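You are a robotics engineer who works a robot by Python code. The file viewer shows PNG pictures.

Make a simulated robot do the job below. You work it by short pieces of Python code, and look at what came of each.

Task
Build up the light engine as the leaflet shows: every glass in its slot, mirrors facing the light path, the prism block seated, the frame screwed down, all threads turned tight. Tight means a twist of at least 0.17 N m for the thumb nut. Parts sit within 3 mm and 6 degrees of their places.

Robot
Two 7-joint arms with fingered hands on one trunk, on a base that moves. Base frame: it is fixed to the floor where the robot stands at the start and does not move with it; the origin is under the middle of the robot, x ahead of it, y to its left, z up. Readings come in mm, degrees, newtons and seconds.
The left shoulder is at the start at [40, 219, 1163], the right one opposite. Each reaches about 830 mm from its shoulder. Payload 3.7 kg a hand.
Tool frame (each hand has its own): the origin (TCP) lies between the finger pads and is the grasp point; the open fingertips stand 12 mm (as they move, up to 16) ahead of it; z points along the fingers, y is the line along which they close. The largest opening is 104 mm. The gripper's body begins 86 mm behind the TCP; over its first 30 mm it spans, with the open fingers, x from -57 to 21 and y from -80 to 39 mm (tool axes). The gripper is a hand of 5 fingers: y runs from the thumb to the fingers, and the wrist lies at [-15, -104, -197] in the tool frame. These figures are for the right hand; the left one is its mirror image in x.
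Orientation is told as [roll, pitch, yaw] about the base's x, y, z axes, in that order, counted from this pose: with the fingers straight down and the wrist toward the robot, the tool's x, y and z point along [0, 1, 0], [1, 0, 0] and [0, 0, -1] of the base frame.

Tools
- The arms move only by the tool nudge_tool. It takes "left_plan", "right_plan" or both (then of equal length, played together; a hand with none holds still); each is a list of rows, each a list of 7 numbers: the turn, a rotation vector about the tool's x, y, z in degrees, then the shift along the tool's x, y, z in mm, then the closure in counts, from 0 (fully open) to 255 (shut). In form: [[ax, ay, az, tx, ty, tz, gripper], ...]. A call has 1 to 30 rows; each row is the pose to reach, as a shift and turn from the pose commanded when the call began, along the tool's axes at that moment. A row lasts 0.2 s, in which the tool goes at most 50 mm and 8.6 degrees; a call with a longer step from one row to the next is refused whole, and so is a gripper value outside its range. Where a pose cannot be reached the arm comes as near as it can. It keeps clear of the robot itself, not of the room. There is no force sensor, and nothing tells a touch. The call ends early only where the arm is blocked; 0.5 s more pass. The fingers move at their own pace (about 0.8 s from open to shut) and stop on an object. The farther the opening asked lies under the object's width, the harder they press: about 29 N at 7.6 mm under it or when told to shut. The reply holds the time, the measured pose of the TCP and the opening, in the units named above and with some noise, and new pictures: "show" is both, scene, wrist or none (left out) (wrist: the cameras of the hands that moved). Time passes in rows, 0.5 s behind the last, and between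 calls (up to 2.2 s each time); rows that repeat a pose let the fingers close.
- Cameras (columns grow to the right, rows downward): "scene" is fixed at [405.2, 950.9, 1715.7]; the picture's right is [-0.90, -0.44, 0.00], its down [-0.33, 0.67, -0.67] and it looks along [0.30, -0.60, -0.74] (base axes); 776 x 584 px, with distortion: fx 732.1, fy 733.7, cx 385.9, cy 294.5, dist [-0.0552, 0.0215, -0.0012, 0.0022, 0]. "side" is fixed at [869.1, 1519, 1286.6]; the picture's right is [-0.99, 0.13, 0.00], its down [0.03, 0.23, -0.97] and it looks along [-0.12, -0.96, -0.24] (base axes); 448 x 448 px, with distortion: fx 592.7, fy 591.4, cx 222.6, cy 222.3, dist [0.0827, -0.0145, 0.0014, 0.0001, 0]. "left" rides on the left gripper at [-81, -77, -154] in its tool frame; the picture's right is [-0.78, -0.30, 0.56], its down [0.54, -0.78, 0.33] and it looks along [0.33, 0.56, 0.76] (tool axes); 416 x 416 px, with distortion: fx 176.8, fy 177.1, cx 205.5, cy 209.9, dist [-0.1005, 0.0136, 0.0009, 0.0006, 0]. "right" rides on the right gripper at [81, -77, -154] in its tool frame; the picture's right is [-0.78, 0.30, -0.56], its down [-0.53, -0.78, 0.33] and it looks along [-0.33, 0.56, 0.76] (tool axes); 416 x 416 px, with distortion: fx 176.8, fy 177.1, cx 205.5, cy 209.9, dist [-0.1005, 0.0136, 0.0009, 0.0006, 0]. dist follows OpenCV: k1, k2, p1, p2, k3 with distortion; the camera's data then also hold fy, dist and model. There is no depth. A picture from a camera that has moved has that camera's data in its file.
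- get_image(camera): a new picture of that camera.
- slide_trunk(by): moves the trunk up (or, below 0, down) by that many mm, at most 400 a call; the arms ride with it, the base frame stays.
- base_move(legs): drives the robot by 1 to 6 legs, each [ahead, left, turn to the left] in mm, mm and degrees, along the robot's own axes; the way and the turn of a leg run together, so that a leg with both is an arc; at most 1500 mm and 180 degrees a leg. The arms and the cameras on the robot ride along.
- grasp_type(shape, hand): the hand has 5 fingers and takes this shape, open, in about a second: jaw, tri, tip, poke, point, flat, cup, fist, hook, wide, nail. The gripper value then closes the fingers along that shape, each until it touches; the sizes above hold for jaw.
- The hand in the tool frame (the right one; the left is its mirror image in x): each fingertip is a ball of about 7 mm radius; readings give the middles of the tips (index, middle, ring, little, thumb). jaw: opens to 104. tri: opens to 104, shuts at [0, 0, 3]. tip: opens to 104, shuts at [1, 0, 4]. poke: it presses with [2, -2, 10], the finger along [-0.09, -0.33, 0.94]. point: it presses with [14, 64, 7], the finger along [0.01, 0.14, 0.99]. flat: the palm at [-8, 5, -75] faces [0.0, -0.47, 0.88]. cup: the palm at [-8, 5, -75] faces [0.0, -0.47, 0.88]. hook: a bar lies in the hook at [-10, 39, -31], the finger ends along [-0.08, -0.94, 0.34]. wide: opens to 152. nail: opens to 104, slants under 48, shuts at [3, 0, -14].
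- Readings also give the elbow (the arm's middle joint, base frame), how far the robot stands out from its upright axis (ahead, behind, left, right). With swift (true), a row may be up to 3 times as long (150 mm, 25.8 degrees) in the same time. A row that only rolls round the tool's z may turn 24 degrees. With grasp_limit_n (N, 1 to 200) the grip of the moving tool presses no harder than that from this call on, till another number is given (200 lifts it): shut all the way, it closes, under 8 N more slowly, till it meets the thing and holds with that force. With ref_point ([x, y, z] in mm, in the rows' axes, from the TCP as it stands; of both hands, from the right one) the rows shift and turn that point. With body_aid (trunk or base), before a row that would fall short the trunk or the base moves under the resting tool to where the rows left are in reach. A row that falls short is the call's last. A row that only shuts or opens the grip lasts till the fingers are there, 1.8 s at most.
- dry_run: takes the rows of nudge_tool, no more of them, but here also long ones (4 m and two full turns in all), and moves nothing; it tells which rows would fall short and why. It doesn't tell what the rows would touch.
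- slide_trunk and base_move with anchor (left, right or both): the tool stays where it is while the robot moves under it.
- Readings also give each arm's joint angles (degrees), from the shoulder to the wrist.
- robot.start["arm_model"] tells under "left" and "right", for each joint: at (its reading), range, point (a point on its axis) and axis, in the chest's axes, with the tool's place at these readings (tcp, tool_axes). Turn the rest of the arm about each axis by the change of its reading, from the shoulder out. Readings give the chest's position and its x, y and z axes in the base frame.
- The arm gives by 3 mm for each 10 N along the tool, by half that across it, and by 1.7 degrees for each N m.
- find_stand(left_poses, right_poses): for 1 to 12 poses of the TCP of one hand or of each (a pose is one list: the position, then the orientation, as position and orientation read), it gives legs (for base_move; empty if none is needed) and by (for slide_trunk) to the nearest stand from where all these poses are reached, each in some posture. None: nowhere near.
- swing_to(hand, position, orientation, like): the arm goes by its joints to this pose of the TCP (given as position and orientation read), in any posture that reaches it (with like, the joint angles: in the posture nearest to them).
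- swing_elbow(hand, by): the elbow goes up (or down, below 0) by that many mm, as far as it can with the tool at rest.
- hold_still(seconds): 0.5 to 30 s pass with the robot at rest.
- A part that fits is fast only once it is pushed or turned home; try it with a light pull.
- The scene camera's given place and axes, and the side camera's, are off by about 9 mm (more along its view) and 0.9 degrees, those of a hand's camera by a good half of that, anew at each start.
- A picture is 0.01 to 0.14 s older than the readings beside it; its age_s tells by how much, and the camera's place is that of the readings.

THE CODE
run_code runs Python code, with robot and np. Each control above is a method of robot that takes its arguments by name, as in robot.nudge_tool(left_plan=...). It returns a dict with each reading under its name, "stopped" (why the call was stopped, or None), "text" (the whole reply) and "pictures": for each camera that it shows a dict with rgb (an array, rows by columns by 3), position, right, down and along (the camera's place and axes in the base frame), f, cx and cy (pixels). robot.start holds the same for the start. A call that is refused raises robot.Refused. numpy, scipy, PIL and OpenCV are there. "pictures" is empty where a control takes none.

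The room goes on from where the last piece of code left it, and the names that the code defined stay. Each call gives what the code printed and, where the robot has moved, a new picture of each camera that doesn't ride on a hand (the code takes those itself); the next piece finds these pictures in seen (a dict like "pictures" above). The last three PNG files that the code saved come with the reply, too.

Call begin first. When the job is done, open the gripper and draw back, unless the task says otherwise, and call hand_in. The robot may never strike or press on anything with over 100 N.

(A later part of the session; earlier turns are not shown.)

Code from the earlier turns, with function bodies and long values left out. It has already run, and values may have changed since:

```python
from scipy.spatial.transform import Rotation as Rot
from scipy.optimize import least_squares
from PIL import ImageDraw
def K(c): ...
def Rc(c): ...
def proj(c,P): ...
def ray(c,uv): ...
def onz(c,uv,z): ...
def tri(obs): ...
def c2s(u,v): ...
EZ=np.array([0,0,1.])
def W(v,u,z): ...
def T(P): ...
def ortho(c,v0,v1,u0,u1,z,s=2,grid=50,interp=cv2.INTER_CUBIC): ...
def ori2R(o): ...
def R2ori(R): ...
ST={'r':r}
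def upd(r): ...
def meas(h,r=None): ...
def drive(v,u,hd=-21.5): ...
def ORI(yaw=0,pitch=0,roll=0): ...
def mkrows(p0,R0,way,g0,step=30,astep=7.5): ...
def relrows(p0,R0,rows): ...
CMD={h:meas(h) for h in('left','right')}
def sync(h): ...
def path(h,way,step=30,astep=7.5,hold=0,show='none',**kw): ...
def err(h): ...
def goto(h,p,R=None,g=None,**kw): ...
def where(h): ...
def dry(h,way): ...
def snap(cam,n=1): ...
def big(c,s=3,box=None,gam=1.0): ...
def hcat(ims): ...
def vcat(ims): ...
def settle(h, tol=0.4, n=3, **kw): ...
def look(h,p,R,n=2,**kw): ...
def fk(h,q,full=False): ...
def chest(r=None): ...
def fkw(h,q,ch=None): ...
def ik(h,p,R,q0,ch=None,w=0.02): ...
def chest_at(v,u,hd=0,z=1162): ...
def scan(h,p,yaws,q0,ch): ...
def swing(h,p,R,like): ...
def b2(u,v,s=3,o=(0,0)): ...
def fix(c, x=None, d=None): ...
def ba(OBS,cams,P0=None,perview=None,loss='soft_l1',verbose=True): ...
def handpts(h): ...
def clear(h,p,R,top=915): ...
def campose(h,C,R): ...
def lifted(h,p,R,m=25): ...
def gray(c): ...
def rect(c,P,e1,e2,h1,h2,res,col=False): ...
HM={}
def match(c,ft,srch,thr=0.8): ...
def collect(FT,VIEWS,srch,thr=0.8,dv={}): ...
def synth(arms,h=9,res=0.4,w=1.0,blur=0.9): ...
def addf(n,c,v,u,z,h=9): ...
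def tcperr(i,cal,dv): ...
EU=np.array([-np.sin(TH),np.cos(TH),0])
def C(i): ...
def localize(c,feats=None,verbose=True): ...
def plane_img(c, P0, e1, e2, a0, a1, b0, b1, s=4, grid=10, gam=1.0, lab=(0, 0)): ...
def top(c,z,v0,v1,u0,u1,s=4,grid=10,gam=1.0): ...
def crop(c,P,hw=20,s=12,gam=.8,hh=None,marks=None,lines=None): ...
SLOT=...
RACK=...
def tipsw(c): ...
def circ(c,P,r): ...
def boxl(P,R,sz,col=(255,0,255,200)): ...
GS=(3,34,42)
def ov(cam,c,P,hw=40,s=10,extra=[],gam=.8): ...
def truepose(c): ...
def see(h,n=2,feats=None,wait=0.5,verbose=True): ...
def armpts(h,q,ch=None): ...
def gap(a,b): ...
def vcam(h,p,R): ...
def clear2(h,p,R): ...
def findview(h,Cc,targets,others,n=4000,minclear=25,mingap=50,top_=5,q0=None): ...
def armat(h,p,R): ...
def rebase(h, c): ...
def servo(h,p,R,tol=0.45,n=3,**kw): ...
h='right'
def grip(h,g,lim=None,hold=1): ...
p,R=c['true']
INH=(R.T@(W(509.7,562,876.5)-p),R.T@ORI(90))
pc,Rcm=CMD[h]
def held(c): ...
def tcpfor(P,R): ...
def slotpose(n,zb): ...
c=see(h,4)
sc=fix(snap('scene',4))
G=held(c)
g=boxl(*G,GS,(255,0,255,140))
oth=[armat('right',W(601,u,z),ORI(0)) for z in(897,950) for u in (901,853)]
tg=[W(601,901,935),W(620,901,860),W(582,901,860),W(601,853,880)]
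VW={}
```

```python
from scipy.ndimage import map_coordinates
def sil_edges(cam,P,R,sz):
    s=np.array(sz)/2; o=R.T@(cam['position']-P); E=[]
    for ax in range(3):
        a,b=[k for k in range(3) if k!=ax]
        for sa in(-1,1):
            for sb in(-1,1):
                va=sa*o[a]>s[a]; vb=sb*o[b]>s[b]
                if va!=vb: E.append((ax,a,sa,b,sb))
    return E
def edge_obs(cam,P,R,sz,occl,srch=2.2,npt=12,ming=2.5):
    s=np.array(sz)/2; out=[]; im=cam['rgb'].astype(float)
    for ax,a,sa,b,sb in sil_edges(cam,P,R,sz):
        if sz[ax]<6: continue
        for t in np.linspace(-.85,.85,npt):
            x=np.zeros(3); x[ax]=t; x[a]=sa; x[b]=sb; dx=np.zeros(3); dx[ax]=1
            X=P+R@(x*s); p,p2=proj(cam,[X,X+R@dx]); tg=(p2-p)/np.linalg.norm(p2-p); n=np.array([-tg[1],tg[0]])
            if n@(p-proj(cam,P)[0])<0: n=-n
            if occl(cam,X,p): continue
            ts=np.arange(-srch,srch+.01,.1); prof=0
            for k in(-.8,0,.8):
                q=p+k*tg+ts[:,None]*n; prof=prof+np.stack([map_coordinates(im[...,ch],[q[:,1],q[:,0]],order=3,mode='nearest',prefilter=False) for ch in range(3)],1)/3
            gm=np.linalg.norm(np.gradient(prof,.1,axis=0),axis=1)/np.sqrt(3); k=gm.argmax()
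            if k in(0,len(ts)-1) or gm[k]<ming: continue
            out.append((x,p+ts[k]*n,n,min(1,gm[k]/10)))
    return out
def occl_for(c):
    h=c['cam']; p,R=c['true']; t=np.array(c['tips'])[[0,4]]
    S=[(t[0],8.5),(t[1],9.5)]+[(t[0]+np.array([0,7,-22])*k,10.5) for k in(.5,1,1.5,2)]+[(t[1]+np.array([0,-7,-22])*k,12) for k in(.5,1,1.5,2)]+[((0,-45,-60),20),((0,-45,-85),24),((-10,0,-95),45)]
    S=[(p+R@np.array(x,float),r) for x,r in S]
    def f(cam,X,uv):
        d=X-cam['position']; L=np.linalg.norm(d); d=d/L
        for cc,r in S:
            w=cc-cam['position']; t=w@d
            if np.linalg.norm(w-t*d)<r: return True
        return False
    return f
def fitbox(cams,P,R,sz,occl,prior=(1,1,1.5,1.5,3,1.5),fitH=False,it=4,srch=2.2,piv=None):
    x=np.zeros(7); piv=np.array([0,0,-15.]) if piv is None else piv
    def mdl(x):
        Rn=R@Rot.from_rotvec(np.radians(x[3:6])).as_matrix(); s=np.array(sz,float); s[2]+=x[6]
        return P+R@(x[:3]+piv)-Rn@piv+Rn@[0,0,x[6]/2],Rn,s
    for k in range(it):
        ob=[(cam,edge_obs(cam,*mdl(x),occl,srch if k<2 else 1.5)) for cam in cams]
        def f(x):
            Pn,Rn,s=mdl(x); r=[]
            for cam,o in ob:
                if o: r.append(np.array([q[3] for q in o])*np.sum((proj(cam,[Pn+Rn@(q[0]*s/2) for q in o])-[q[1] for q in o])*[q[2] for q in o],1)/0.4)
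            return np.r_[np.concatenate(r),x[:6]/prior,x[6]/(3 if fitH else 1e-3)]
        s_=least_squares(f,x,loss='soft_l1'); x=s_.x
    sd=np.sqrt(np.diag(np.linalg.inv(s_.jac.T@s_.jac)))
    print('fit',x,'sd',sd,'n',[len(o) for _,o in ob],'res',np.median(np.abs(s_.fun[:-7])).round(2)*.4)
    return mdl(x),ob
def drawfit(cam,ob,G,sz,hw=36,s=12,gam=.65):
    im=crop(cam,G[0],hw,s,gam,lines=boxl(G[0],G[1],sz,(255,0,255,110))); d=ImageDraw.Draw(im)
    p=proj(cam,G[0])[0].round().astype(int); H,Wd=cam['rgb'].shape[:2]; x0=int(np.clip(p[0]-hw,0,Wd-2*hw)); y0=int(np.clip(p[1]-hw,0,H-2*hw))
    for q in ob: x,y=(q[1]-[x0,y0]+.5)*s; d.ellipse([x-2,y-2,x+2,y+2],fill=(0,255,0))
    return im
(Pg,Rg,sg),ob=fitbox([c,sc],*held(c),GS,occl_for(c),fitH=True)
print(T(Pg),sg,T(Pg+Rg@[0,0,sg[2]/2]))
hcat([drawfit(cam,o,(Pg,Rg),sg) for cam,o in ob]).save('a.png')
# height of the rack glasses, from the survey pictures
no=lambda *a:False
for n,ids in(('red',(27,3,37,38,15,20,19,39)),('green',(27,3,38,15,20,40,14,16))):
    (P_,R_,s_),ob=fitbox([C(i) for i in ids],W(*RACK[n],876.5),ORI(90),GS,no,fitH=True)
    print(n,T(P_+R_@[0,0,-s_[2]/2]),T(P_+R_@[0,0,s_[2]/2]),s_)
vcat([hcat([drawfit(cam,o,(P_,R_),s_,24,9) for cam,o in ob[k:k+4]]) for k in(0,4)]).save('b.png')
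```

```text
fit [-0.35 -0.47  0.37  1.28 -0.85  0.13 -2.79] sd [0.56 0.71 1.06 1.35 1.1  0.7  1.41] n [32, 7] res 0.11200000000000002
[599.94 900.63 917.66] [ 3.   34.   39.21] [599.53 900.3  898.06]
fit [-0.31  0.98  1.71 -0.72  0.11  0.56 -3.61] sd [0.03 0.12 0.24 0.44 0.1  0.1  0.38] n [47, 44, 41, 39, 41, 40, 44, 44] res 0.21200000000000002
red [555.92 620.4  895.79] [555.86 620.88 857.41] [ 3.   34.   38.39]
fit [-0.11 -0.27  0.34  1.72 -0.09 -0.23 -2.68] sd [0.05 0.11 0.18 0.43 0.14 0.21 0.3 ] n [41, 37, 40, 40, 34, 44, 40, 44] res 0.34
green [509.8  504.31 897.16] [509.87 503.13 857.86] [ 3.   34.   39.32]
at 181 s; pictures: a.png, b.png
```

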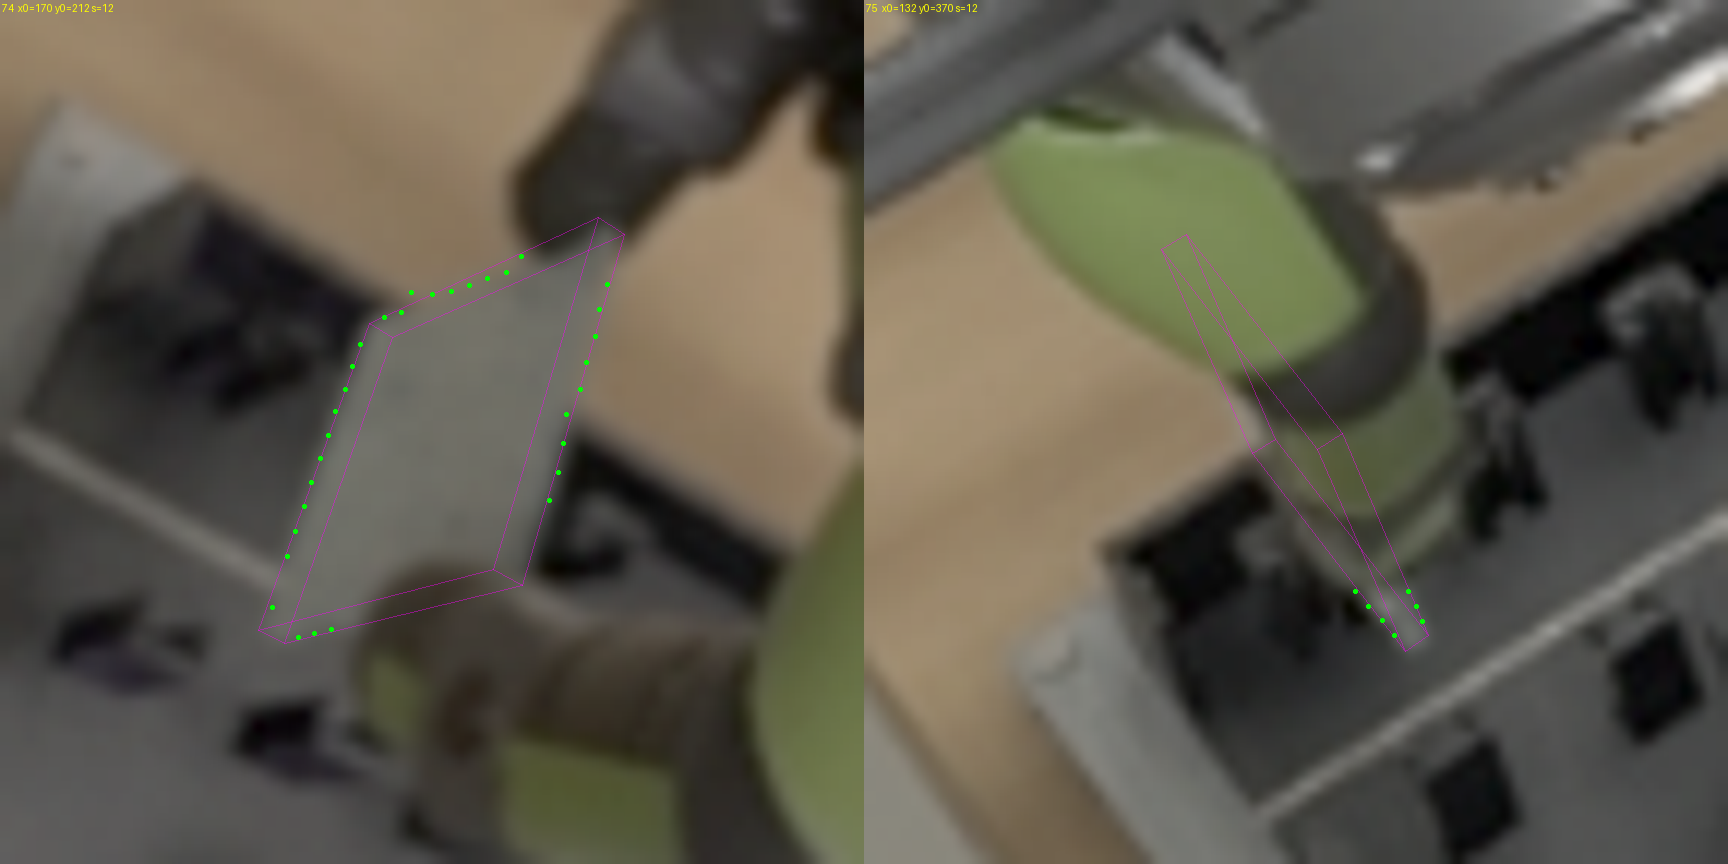

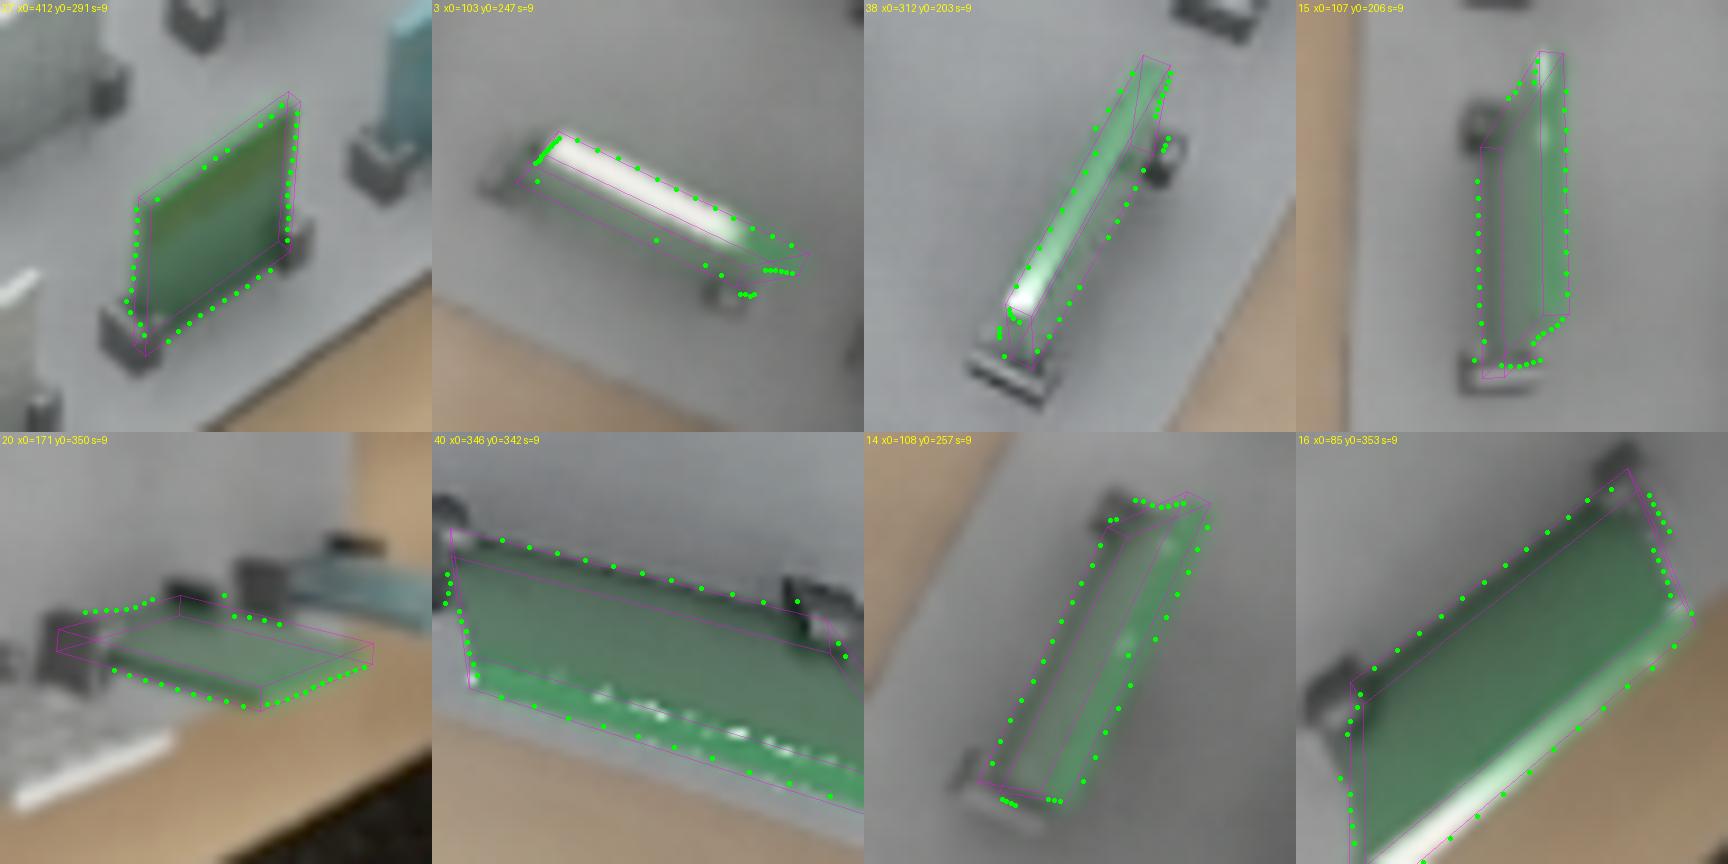

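```python
GS=(3,34,40); INH=(INH[0]+[0,0,-0.5],INH[1])
pv,Rv,qv=VW[(560,1060,980)][1]
way=[(W(520,1220,1000),ORI(-30)),(W(650,1130,900),Rv),(pv+EU*50,Rv),(pv,Rv)]
print(dry('left',way))
q=ST['r']['left_joint angles']
for p,R in way:
    q,e=ik('left',p,R,q); print(q.round(0),round(e,1),round(gap(armpts('left',q),armpts('right',ST['r']['right_joint angles']))))
```

```text
every row is in reach
left fingertips at the last pose, as now bent (base frame): [[1004.0, 673.0, 817.0], [1012.0, 704.0, 867.0], [1028.0, 710.0, 874.0], [1039.0, 712.0, 881.0], [997.0, 726.0, 818.0]]
[ 68.  91. -63.  91. 110. -63. -33.] 0.0 171
[ 71.  52. -66.  49. 111. -77. -68.] 0.0 122
[ 63.  46. -67.  49. 110. -67. -69.] 0.0 106
[ 63.  45. -69.  58. 107. -62. -60.] 0.0 76
at 181 s; pictures: scene, side
```

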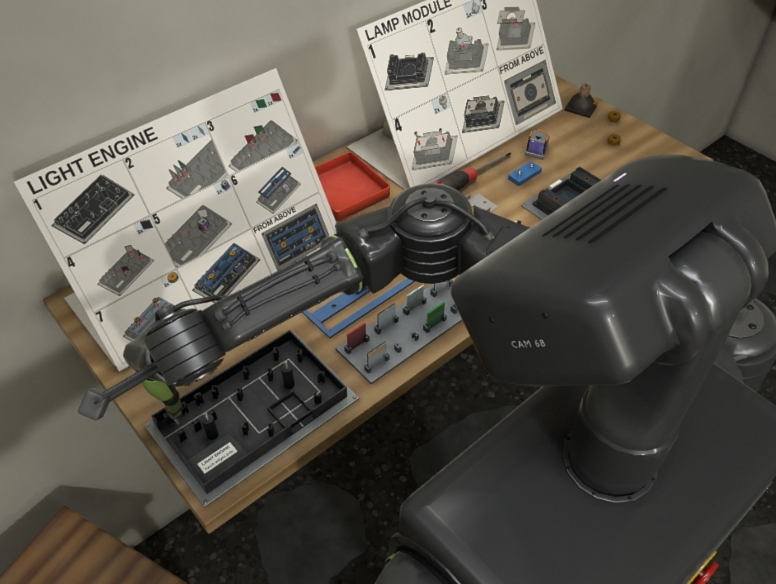

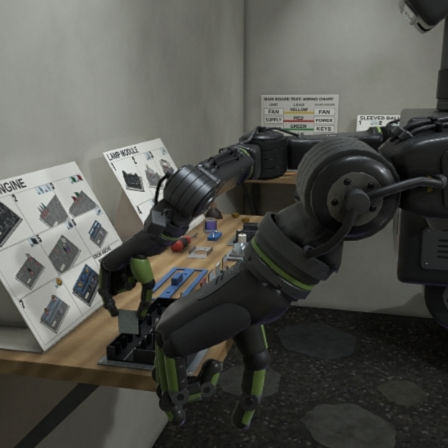

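```python
path('left',way,step=25)
cl=see('left',3); c=see('right',3); print(ST['r']['chest position'])
(Pg,Rg,sg),ob=fitbox([c,cl],*held(c),GS,occl_for(c))
def rep(Pg,Rg,n):
    Ps,Rs=slotpose(n,0); b=Pg+Rg@[0,0,GS[2]/2]; e=Rs.T@(b-Ps)
    print('bottom',T(b),'off slot (across,along)',e[:2],'rot',np.degrees(Rot.from_matrix(Rs.T@Rg).as_rotvec()))
rep(Pg,Rg,'s1'); rep(*held(c),'s1')
hcat([drawfit(cam,o,(Pg,Rg),sg) for cam,o in ob]).save('a.png'); big(cl,2.5,gam=.7).save('b.png')
```

```text
pic 76 left true [ 658.12 1027.48  823.16] minus cmd [-2.12 -1.12  1.81] [-0.09  0.04  0.1 ] open 39.0
pic 77 right true [601.64 901.12 933.43] minus cmd [-0.52  0.11 -0.19] [-0.13 -0.06 -0.06] open 29.6
[366.5, 642.9, 1164.4]
fit [-1.21 -0.69  1.59 -0.18 -1.96 -1.26 -0.  ] sd [0.26 0.22 0.14 0.51 0.43 0.82 0.  ] n [31, 39] res 0.252
bottom [600.22 898.86 894.75] off slot (across,along) [-2.38 -1.05] rot [-0.24 -2.09 -1.2 ]
bottom [600.79 901.26 896.31] off slot (across,along) [ 0.02 -0.48] rot [-0.06 -0.13  0.06]
at 187 s; pictures: scene, side, a.png, b.png
```

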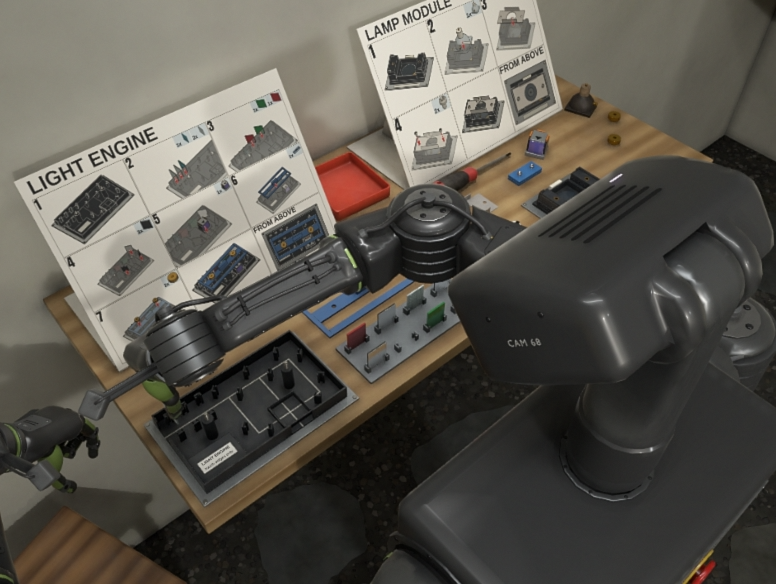

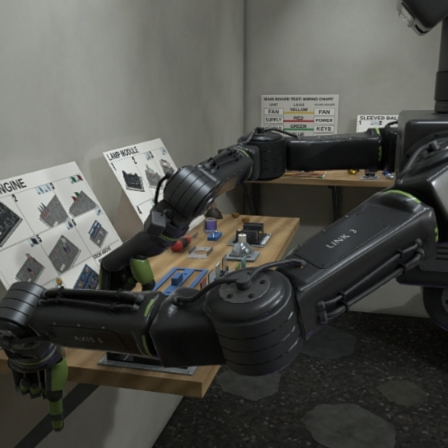

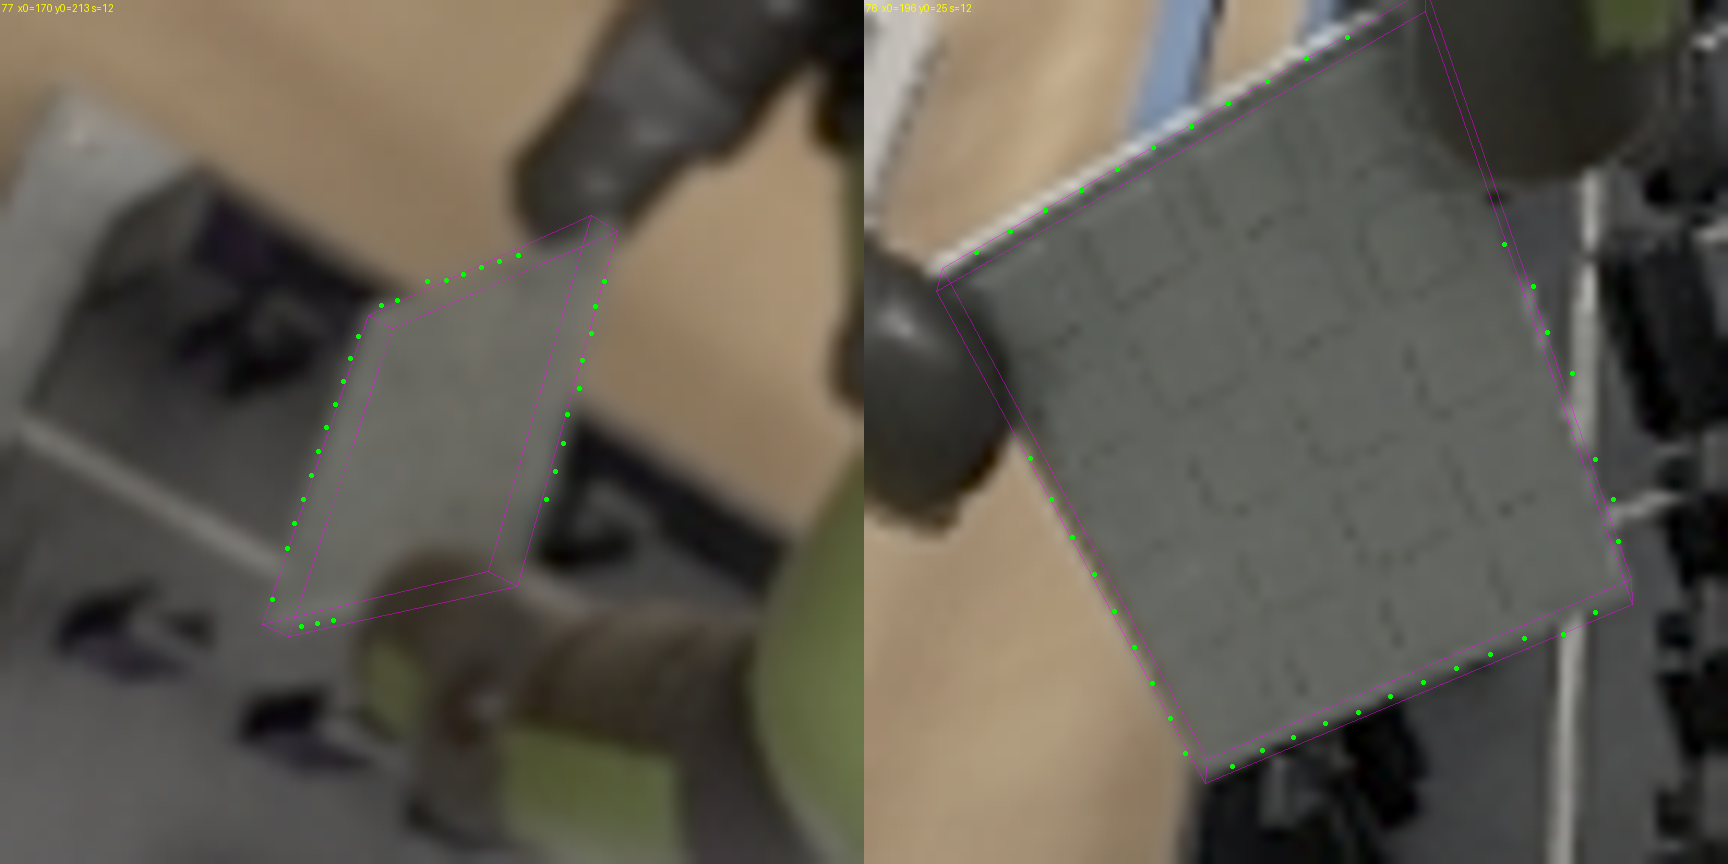

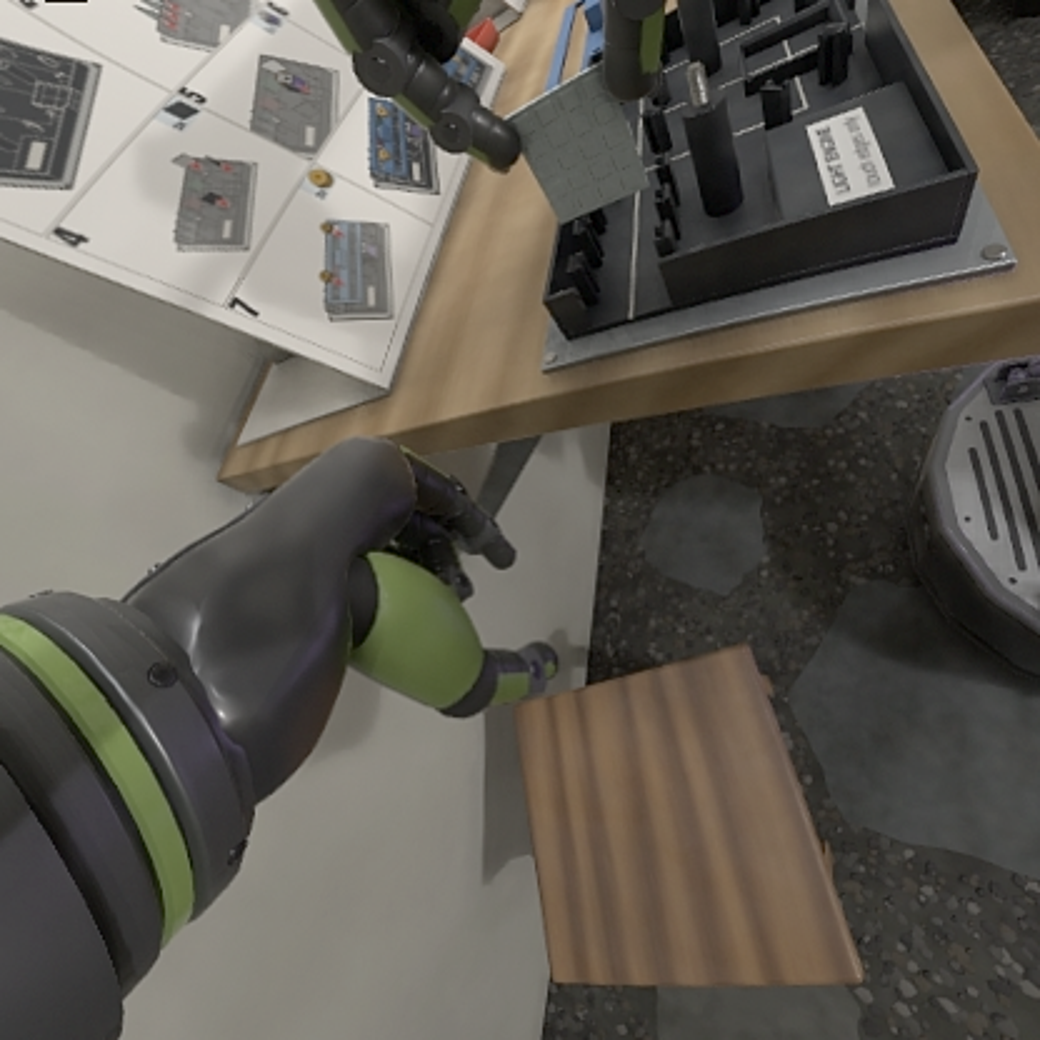

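```python
def occl2(c,G,skiptop=('left',)):
    f=occl_for(c)
    def g_(cam,X,uv):
        if cam['cam'] in skiptop and (G[1].T@(X-G[0]))[2]<-GS[2]/2+2.3: return True
        return f(cam,X,uv)
    return g_
G=held(c)
(Pg,Rg,sg),ob=fitbox([c,cl],*G,GS,occl2(c,G))
rep(Pg,Rg,'s1')
hcat([drawfit(cam,o,(Pg,Rg),sg,40,11) for cam,o in ob]).save('a.png')
def postl(n,zt=880):
    v,u,y=SLOT[n]; R=ORI(y); L=[]
    for s in(-1,1):
        L+=boxl(W(v,u,(zt+858.8)/2)+R@[0,s*17.2,0],R,(10,6,zt-858.8),(0,255,255,130))
    return L
crop(cl,W(601,895,880),60,12,.6,45,lines=postl('s1')+boxl(Pg,Rg,GS)).save('b.png')
```

```text
fit [-0.89 -0.87  0.62 -0.01 -1.1  -0.56  0.  ] sd [0.23 0.23 0.19 0.53 0.41 0.72 0.  ] n [31, 27] res 0.1
bottom [599.93 899.7  895.69] off slot (across,along) [-1.54 -1.34] rot [-0.07 -1.24 -0.5 ]
at 187 s; pictures: a.png, b.png
```

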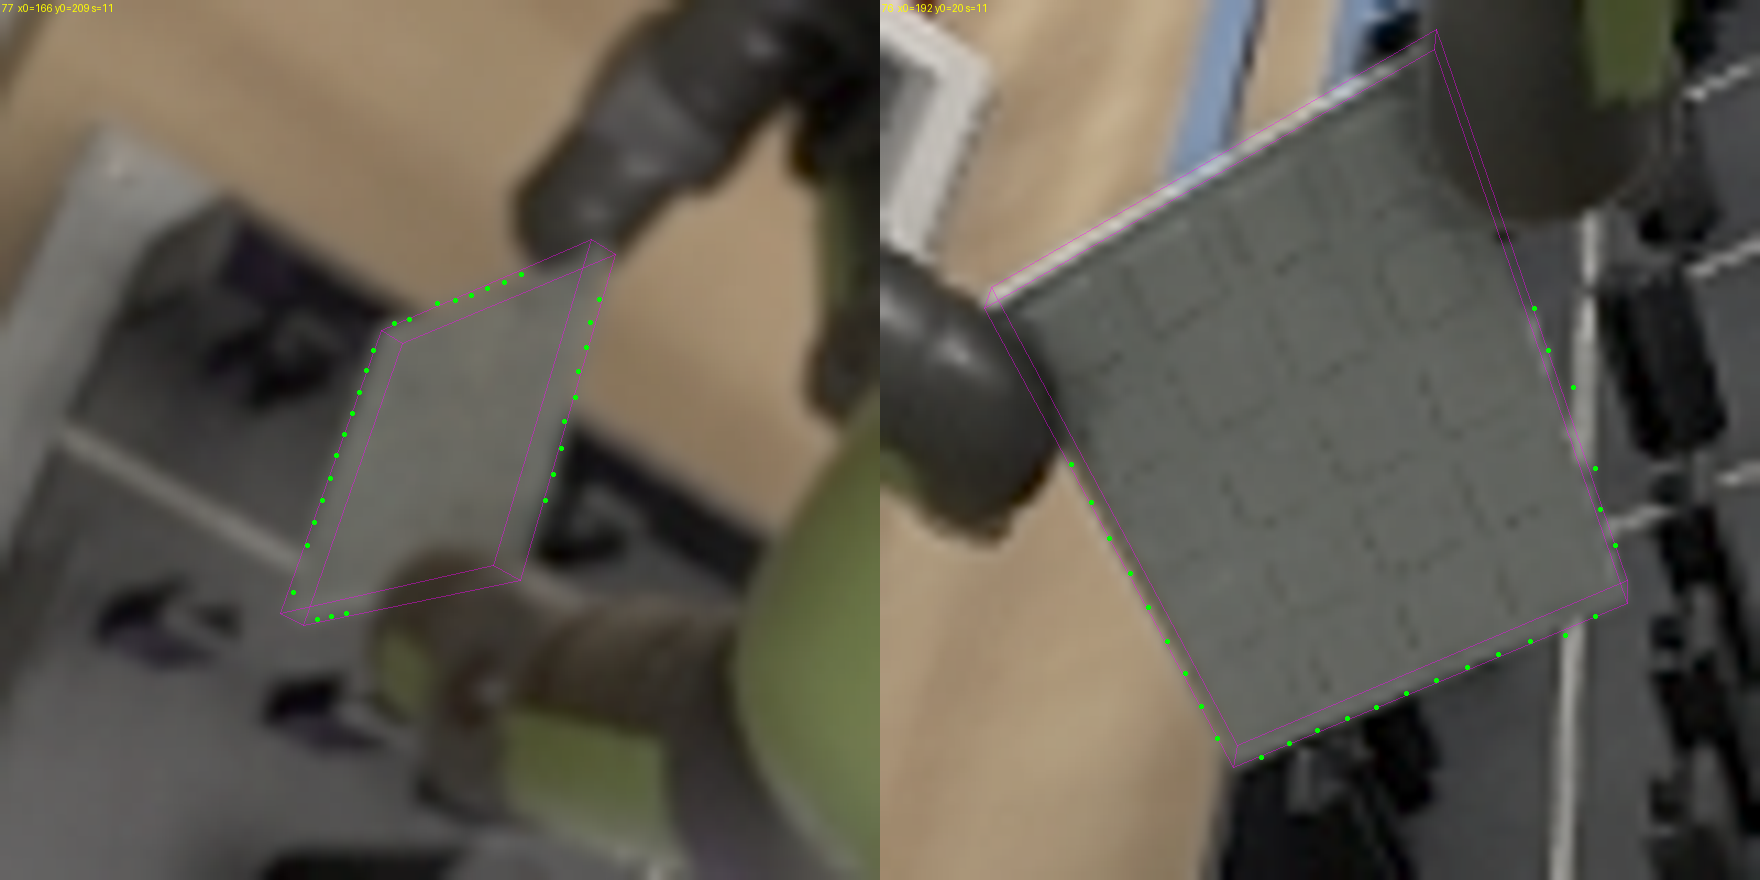

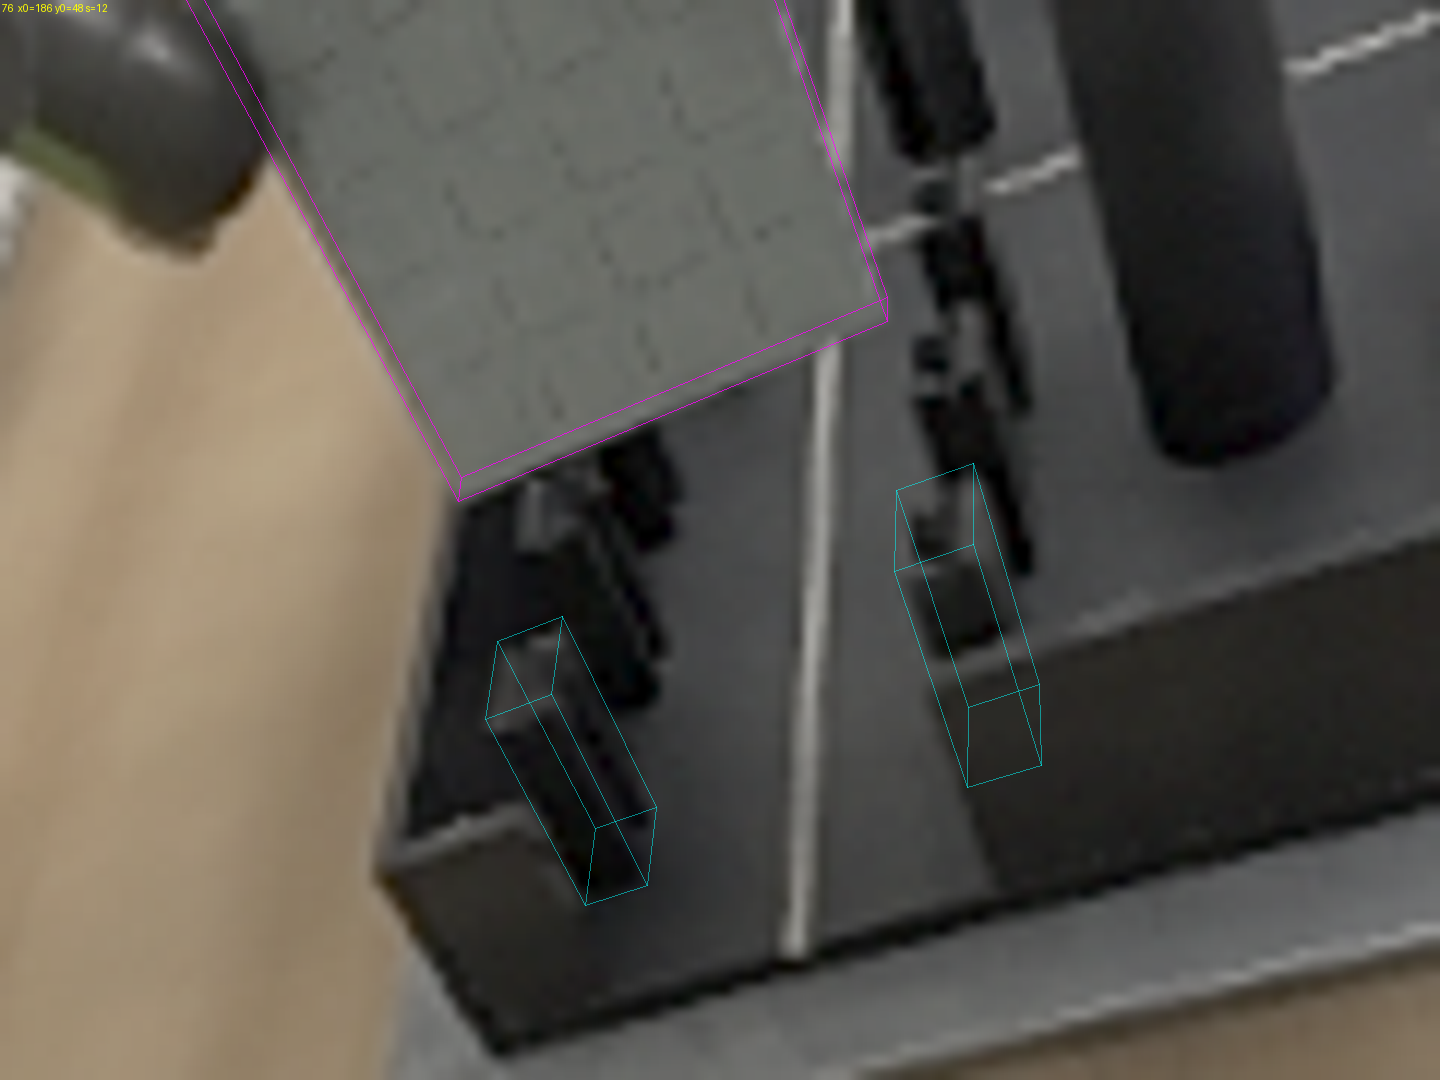

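```python
def setinh(c,Pg,Rg):
    global INH
    p,R=c['true']; INH=(R.T@(Pg-p),R.T@Rg); print('INH',INH[0],np.degrees(Rot.from_matrix(INH[1]).as_rotvec()))
setinh(c,Pg,Rg); rebase(h,c)
goto(h,*tcpfor(*slotpose('s1',884)),step=5)
def check(n,use=('right','left'),h='right',draw=True,upd_=True):
    c=see(h,3,verbose=False); cams=[c]
    for k in use:
        if k!=h: cams.append(see(k,3,wait=0,verbose=False) if k in HM else fix(snap(k,3)))
    G=held(c); print('expect',end=' '); rep(*G,n)
    (Pg,Rg,sg),ob=fitbox(cams,*G,GS,occl2(c,G,('left',) if h=='right' else ()),prior=(.7,.7,1,1,2,1),srch=1.8)
    print('seen  ',end=' '); rep(Pg,Rg,n); print('tcp-cmd',T(c['true'][0]-CMD[h][0]),'open',ST['r'][h+'_opening'],c['tips'][0],c['tips'][4])
    if draw: hcat([drawfit(cam,o,(Pg,Rg),sg,40,11 if len(cams)<3 else 8) for cam,o in ob]).save('a.png')
    return c,Pg,Rg
c,Pg,Rg=check('s1')
```

```text
INH [-0.9  -1.73 17.74] [-0.1  -0.98 -0.25]
expect bottom [600.73 900.3  882.96] off slot (across,along) [-0.94 -0.54] rot [ 0.11 -0.05 -0.04]
fit [ 0.11  0.25 -0.3   0.11 -0.11 -0.04 -0.  ] sd [0.2  0.24 0.2  0.52 0.35 0.58 0.  ] n [30, 28] res 0.10800000000000001
seen   bottom [600.92 900.35 883.27] off slot (across,along) [-0.89 -0.35] rot [ 0.22 -0.16 -0.09]
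tcp-cmd [-0.46 -0.9  -1.04] open 29.6 [-1.1, 22.3, 4.1] [-0.8, -22.6, 3.4]
at 189 s; pictures: scene, side, a.png
```

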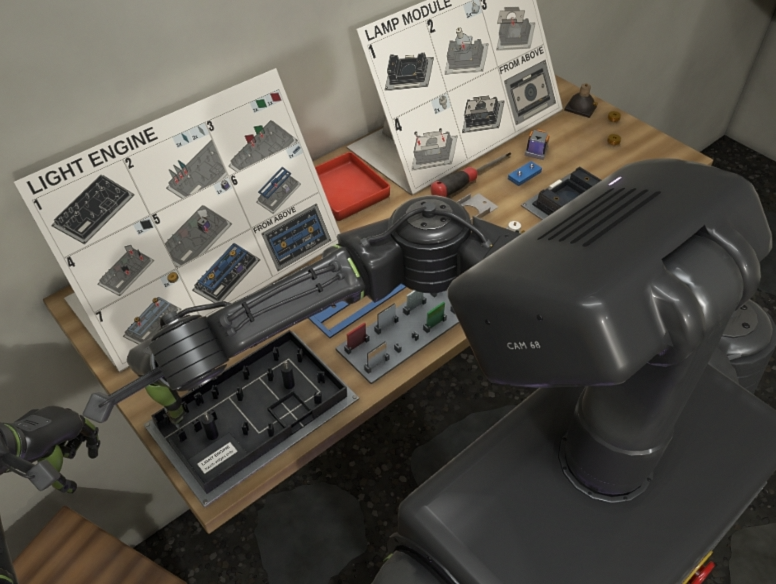

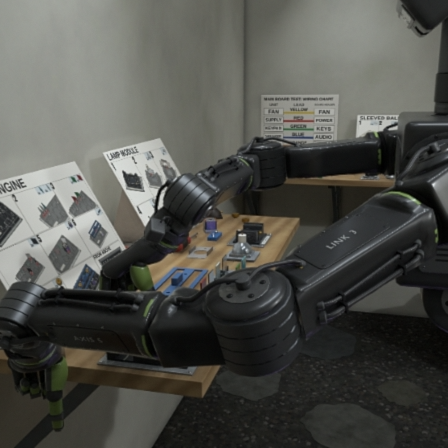

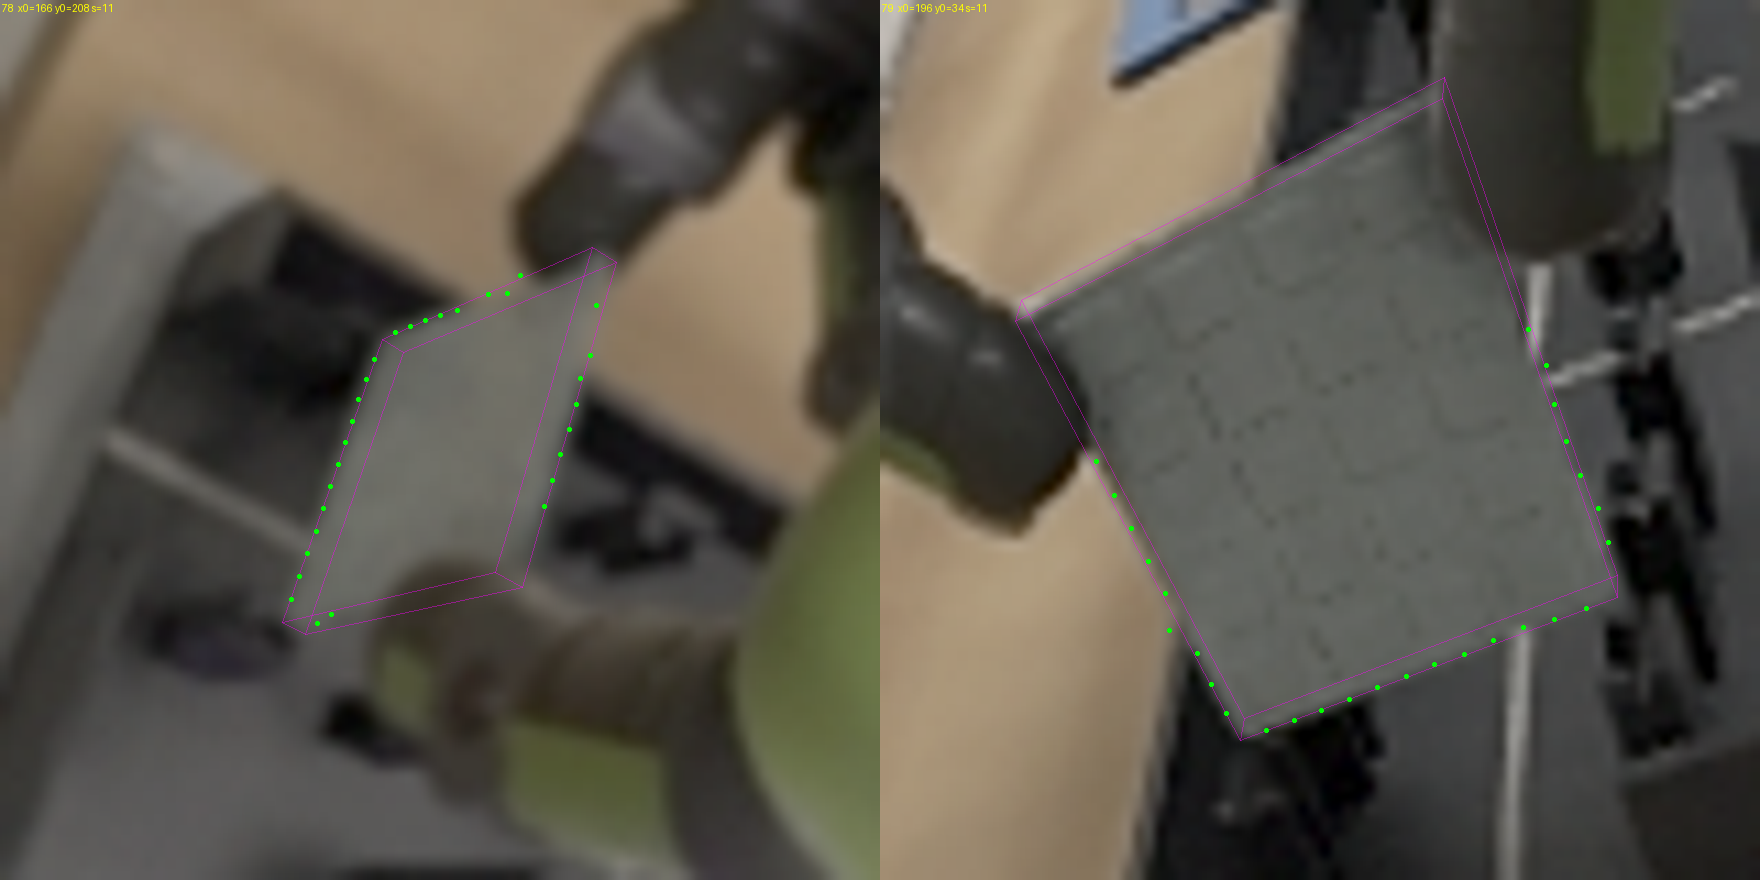

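```python
def shift(h,dv=0,du=0,dz=0,**kw): return goto(h,CMD[h][0]+W(dv,du,dz),**kw)
shift(h,0.35,0.9,0)
c,Pg,Rg=check('s1',draw=False)
b=T(Pg+Rg@[0,0,20]); e=np.array(SLOT['s1'][:2])-b[:2]
if np.abs(e).max()<0.9:
    shift(h,*(e*0.7),-9,step=1.5)
    c,Pg,Rg=check('s1')
```

```text
expect bottom [601.16 900.81 882.82] off slot (across,along) [-0.43 -0.11] rot [ 0.16 -0.06 -0.01]
fit [-0.09  0.05 -0.16 -0.29  0.18 -0.22 -0.  ] sd [0.21 0.26 0.2  0.54 0.36 0.6  0.  ] n [31, 28] res 0.128
seen   bottom [601.39 900.83 882.97] off slot (across,along) [-0.41  0.12] rot [-0.13  0.11 -0.23]
tcp-cmd [-0.36 -1.29 -1.19] open 29.6 [-1.1, 22.3, 4.1] [-0.8, -22.6, 3.4]
expect bottom [600.93 901.4  875.29] off slot (across,along) [ 0.16 -0.34] rot [ 0.18 -0.07  0.  ]
fit [ 0.11  0.28 -0.27  0.4  -0.29  0.31 -0.  ] sd [0.2  0.29 0.24 0.61 0.34 0.6  0.  ] n [32, 24] res 0.10400000000000001
seen   bottom [600.96 901.34 875.56] off slot (across,along) [ 0.1  -0.31] rot [ 0.58 -0.36  0.31]
tcp-cmd [-0.49 -0.98  0.28] open 29.6 [-1.1, 22.3, 4.1] [-0.8, -22.6, 3.4]
at 192 s; pictures: scene, side, a.png
```

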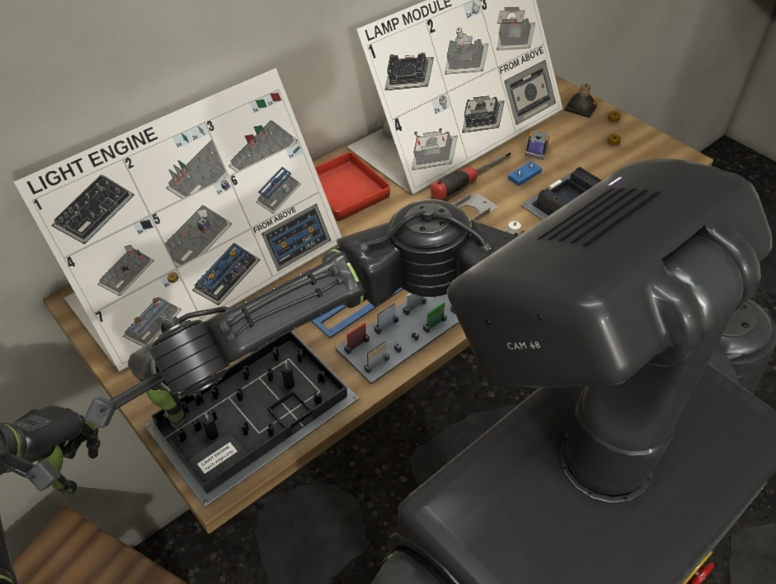

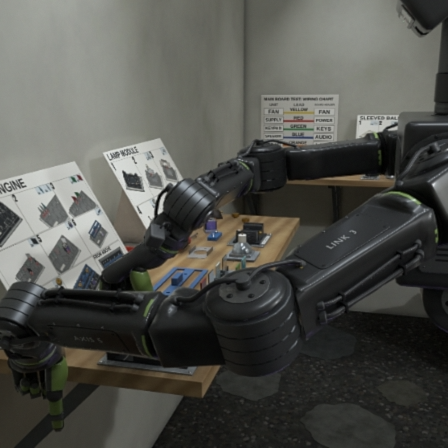

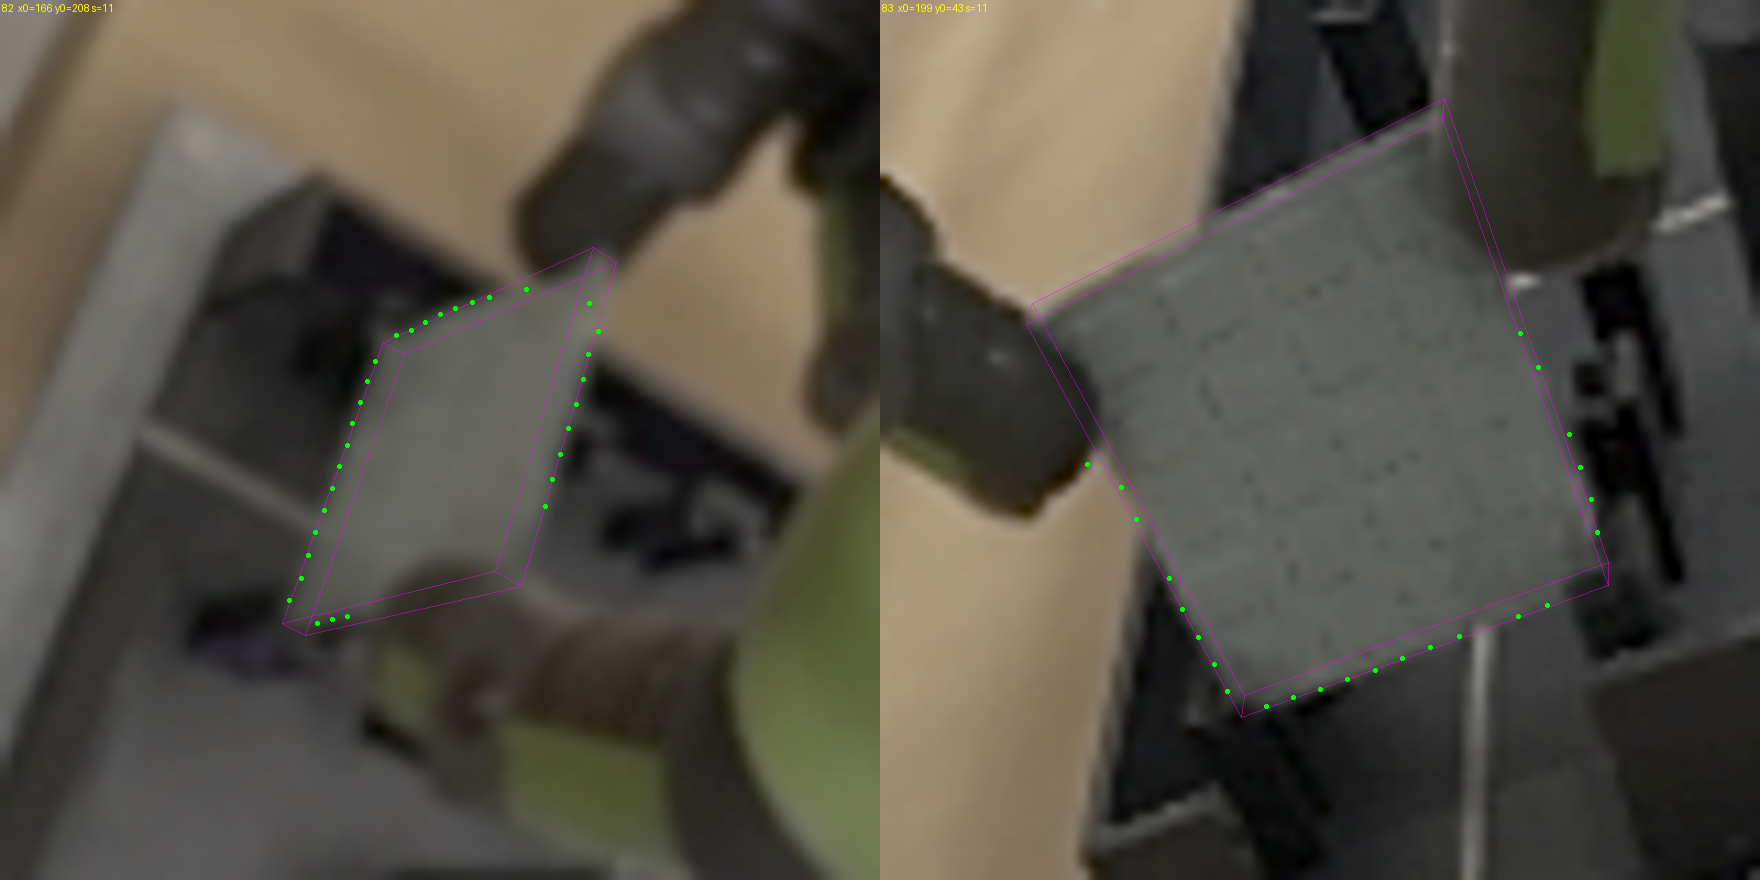

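```python
shift(h,0.2,0,-8,step=1.5)
c,Pg,Rg=check('s1',draw=False)
b=T(Pg+Rg@[0,0,20])
if b[2]<869:
    shift(h,0,0,858.3-b[2],step=1.5)
    c,Pg,Rg=check('s1')
```

```text
expect bottom [601.42 900.51 866.33] off slot (across,along) [-0.73  0.15] rot [ 0.2  -0.07  0.05]
fit [ 0.06 -0.14 -0.1   0.4   0.31 -0.2   0.  ] sd [0.21 0.27 0.26 0.67 0.33 0.65 0.  ] n [29, 25] res 0.10400000000000001
seen   bottom [601.04 900.75 866.43] off slot (across,along) [-0.49 -0.23] rot [ 0.6   0.24 -0.15]
tcp-cmd [-0.19 -1.87 -0.67] open 29.6 [-1.1, 22.3, 4.1] [-0.8, -22.6, 3.4]
expect bottom [601.06 901.18 858.75] off slot (across,along) [-0.06 -0.21] rot [ 0.17 -0.06  0.02]
fit [ 0.22  0.01 -1.    0.67 -1.06  0.68 -0.  ] sd [0.32 0.32 0.5  0.81 0.4  0.82 0.  ] n [28, 22] res 0.136
seen   bottom [600.66 900.75 859.76] off slot (across,along) [-0.49 -0.61] rot [ 0.84 -1.11  0.7 ]
tcp-cmd [-0.57 -1.21 -0.12] open 29.7 [-1.1, 22.3, 4.1] [-0.8, -22.6, 3.4]
at 196 s; pictures: scene, side, a.png
```

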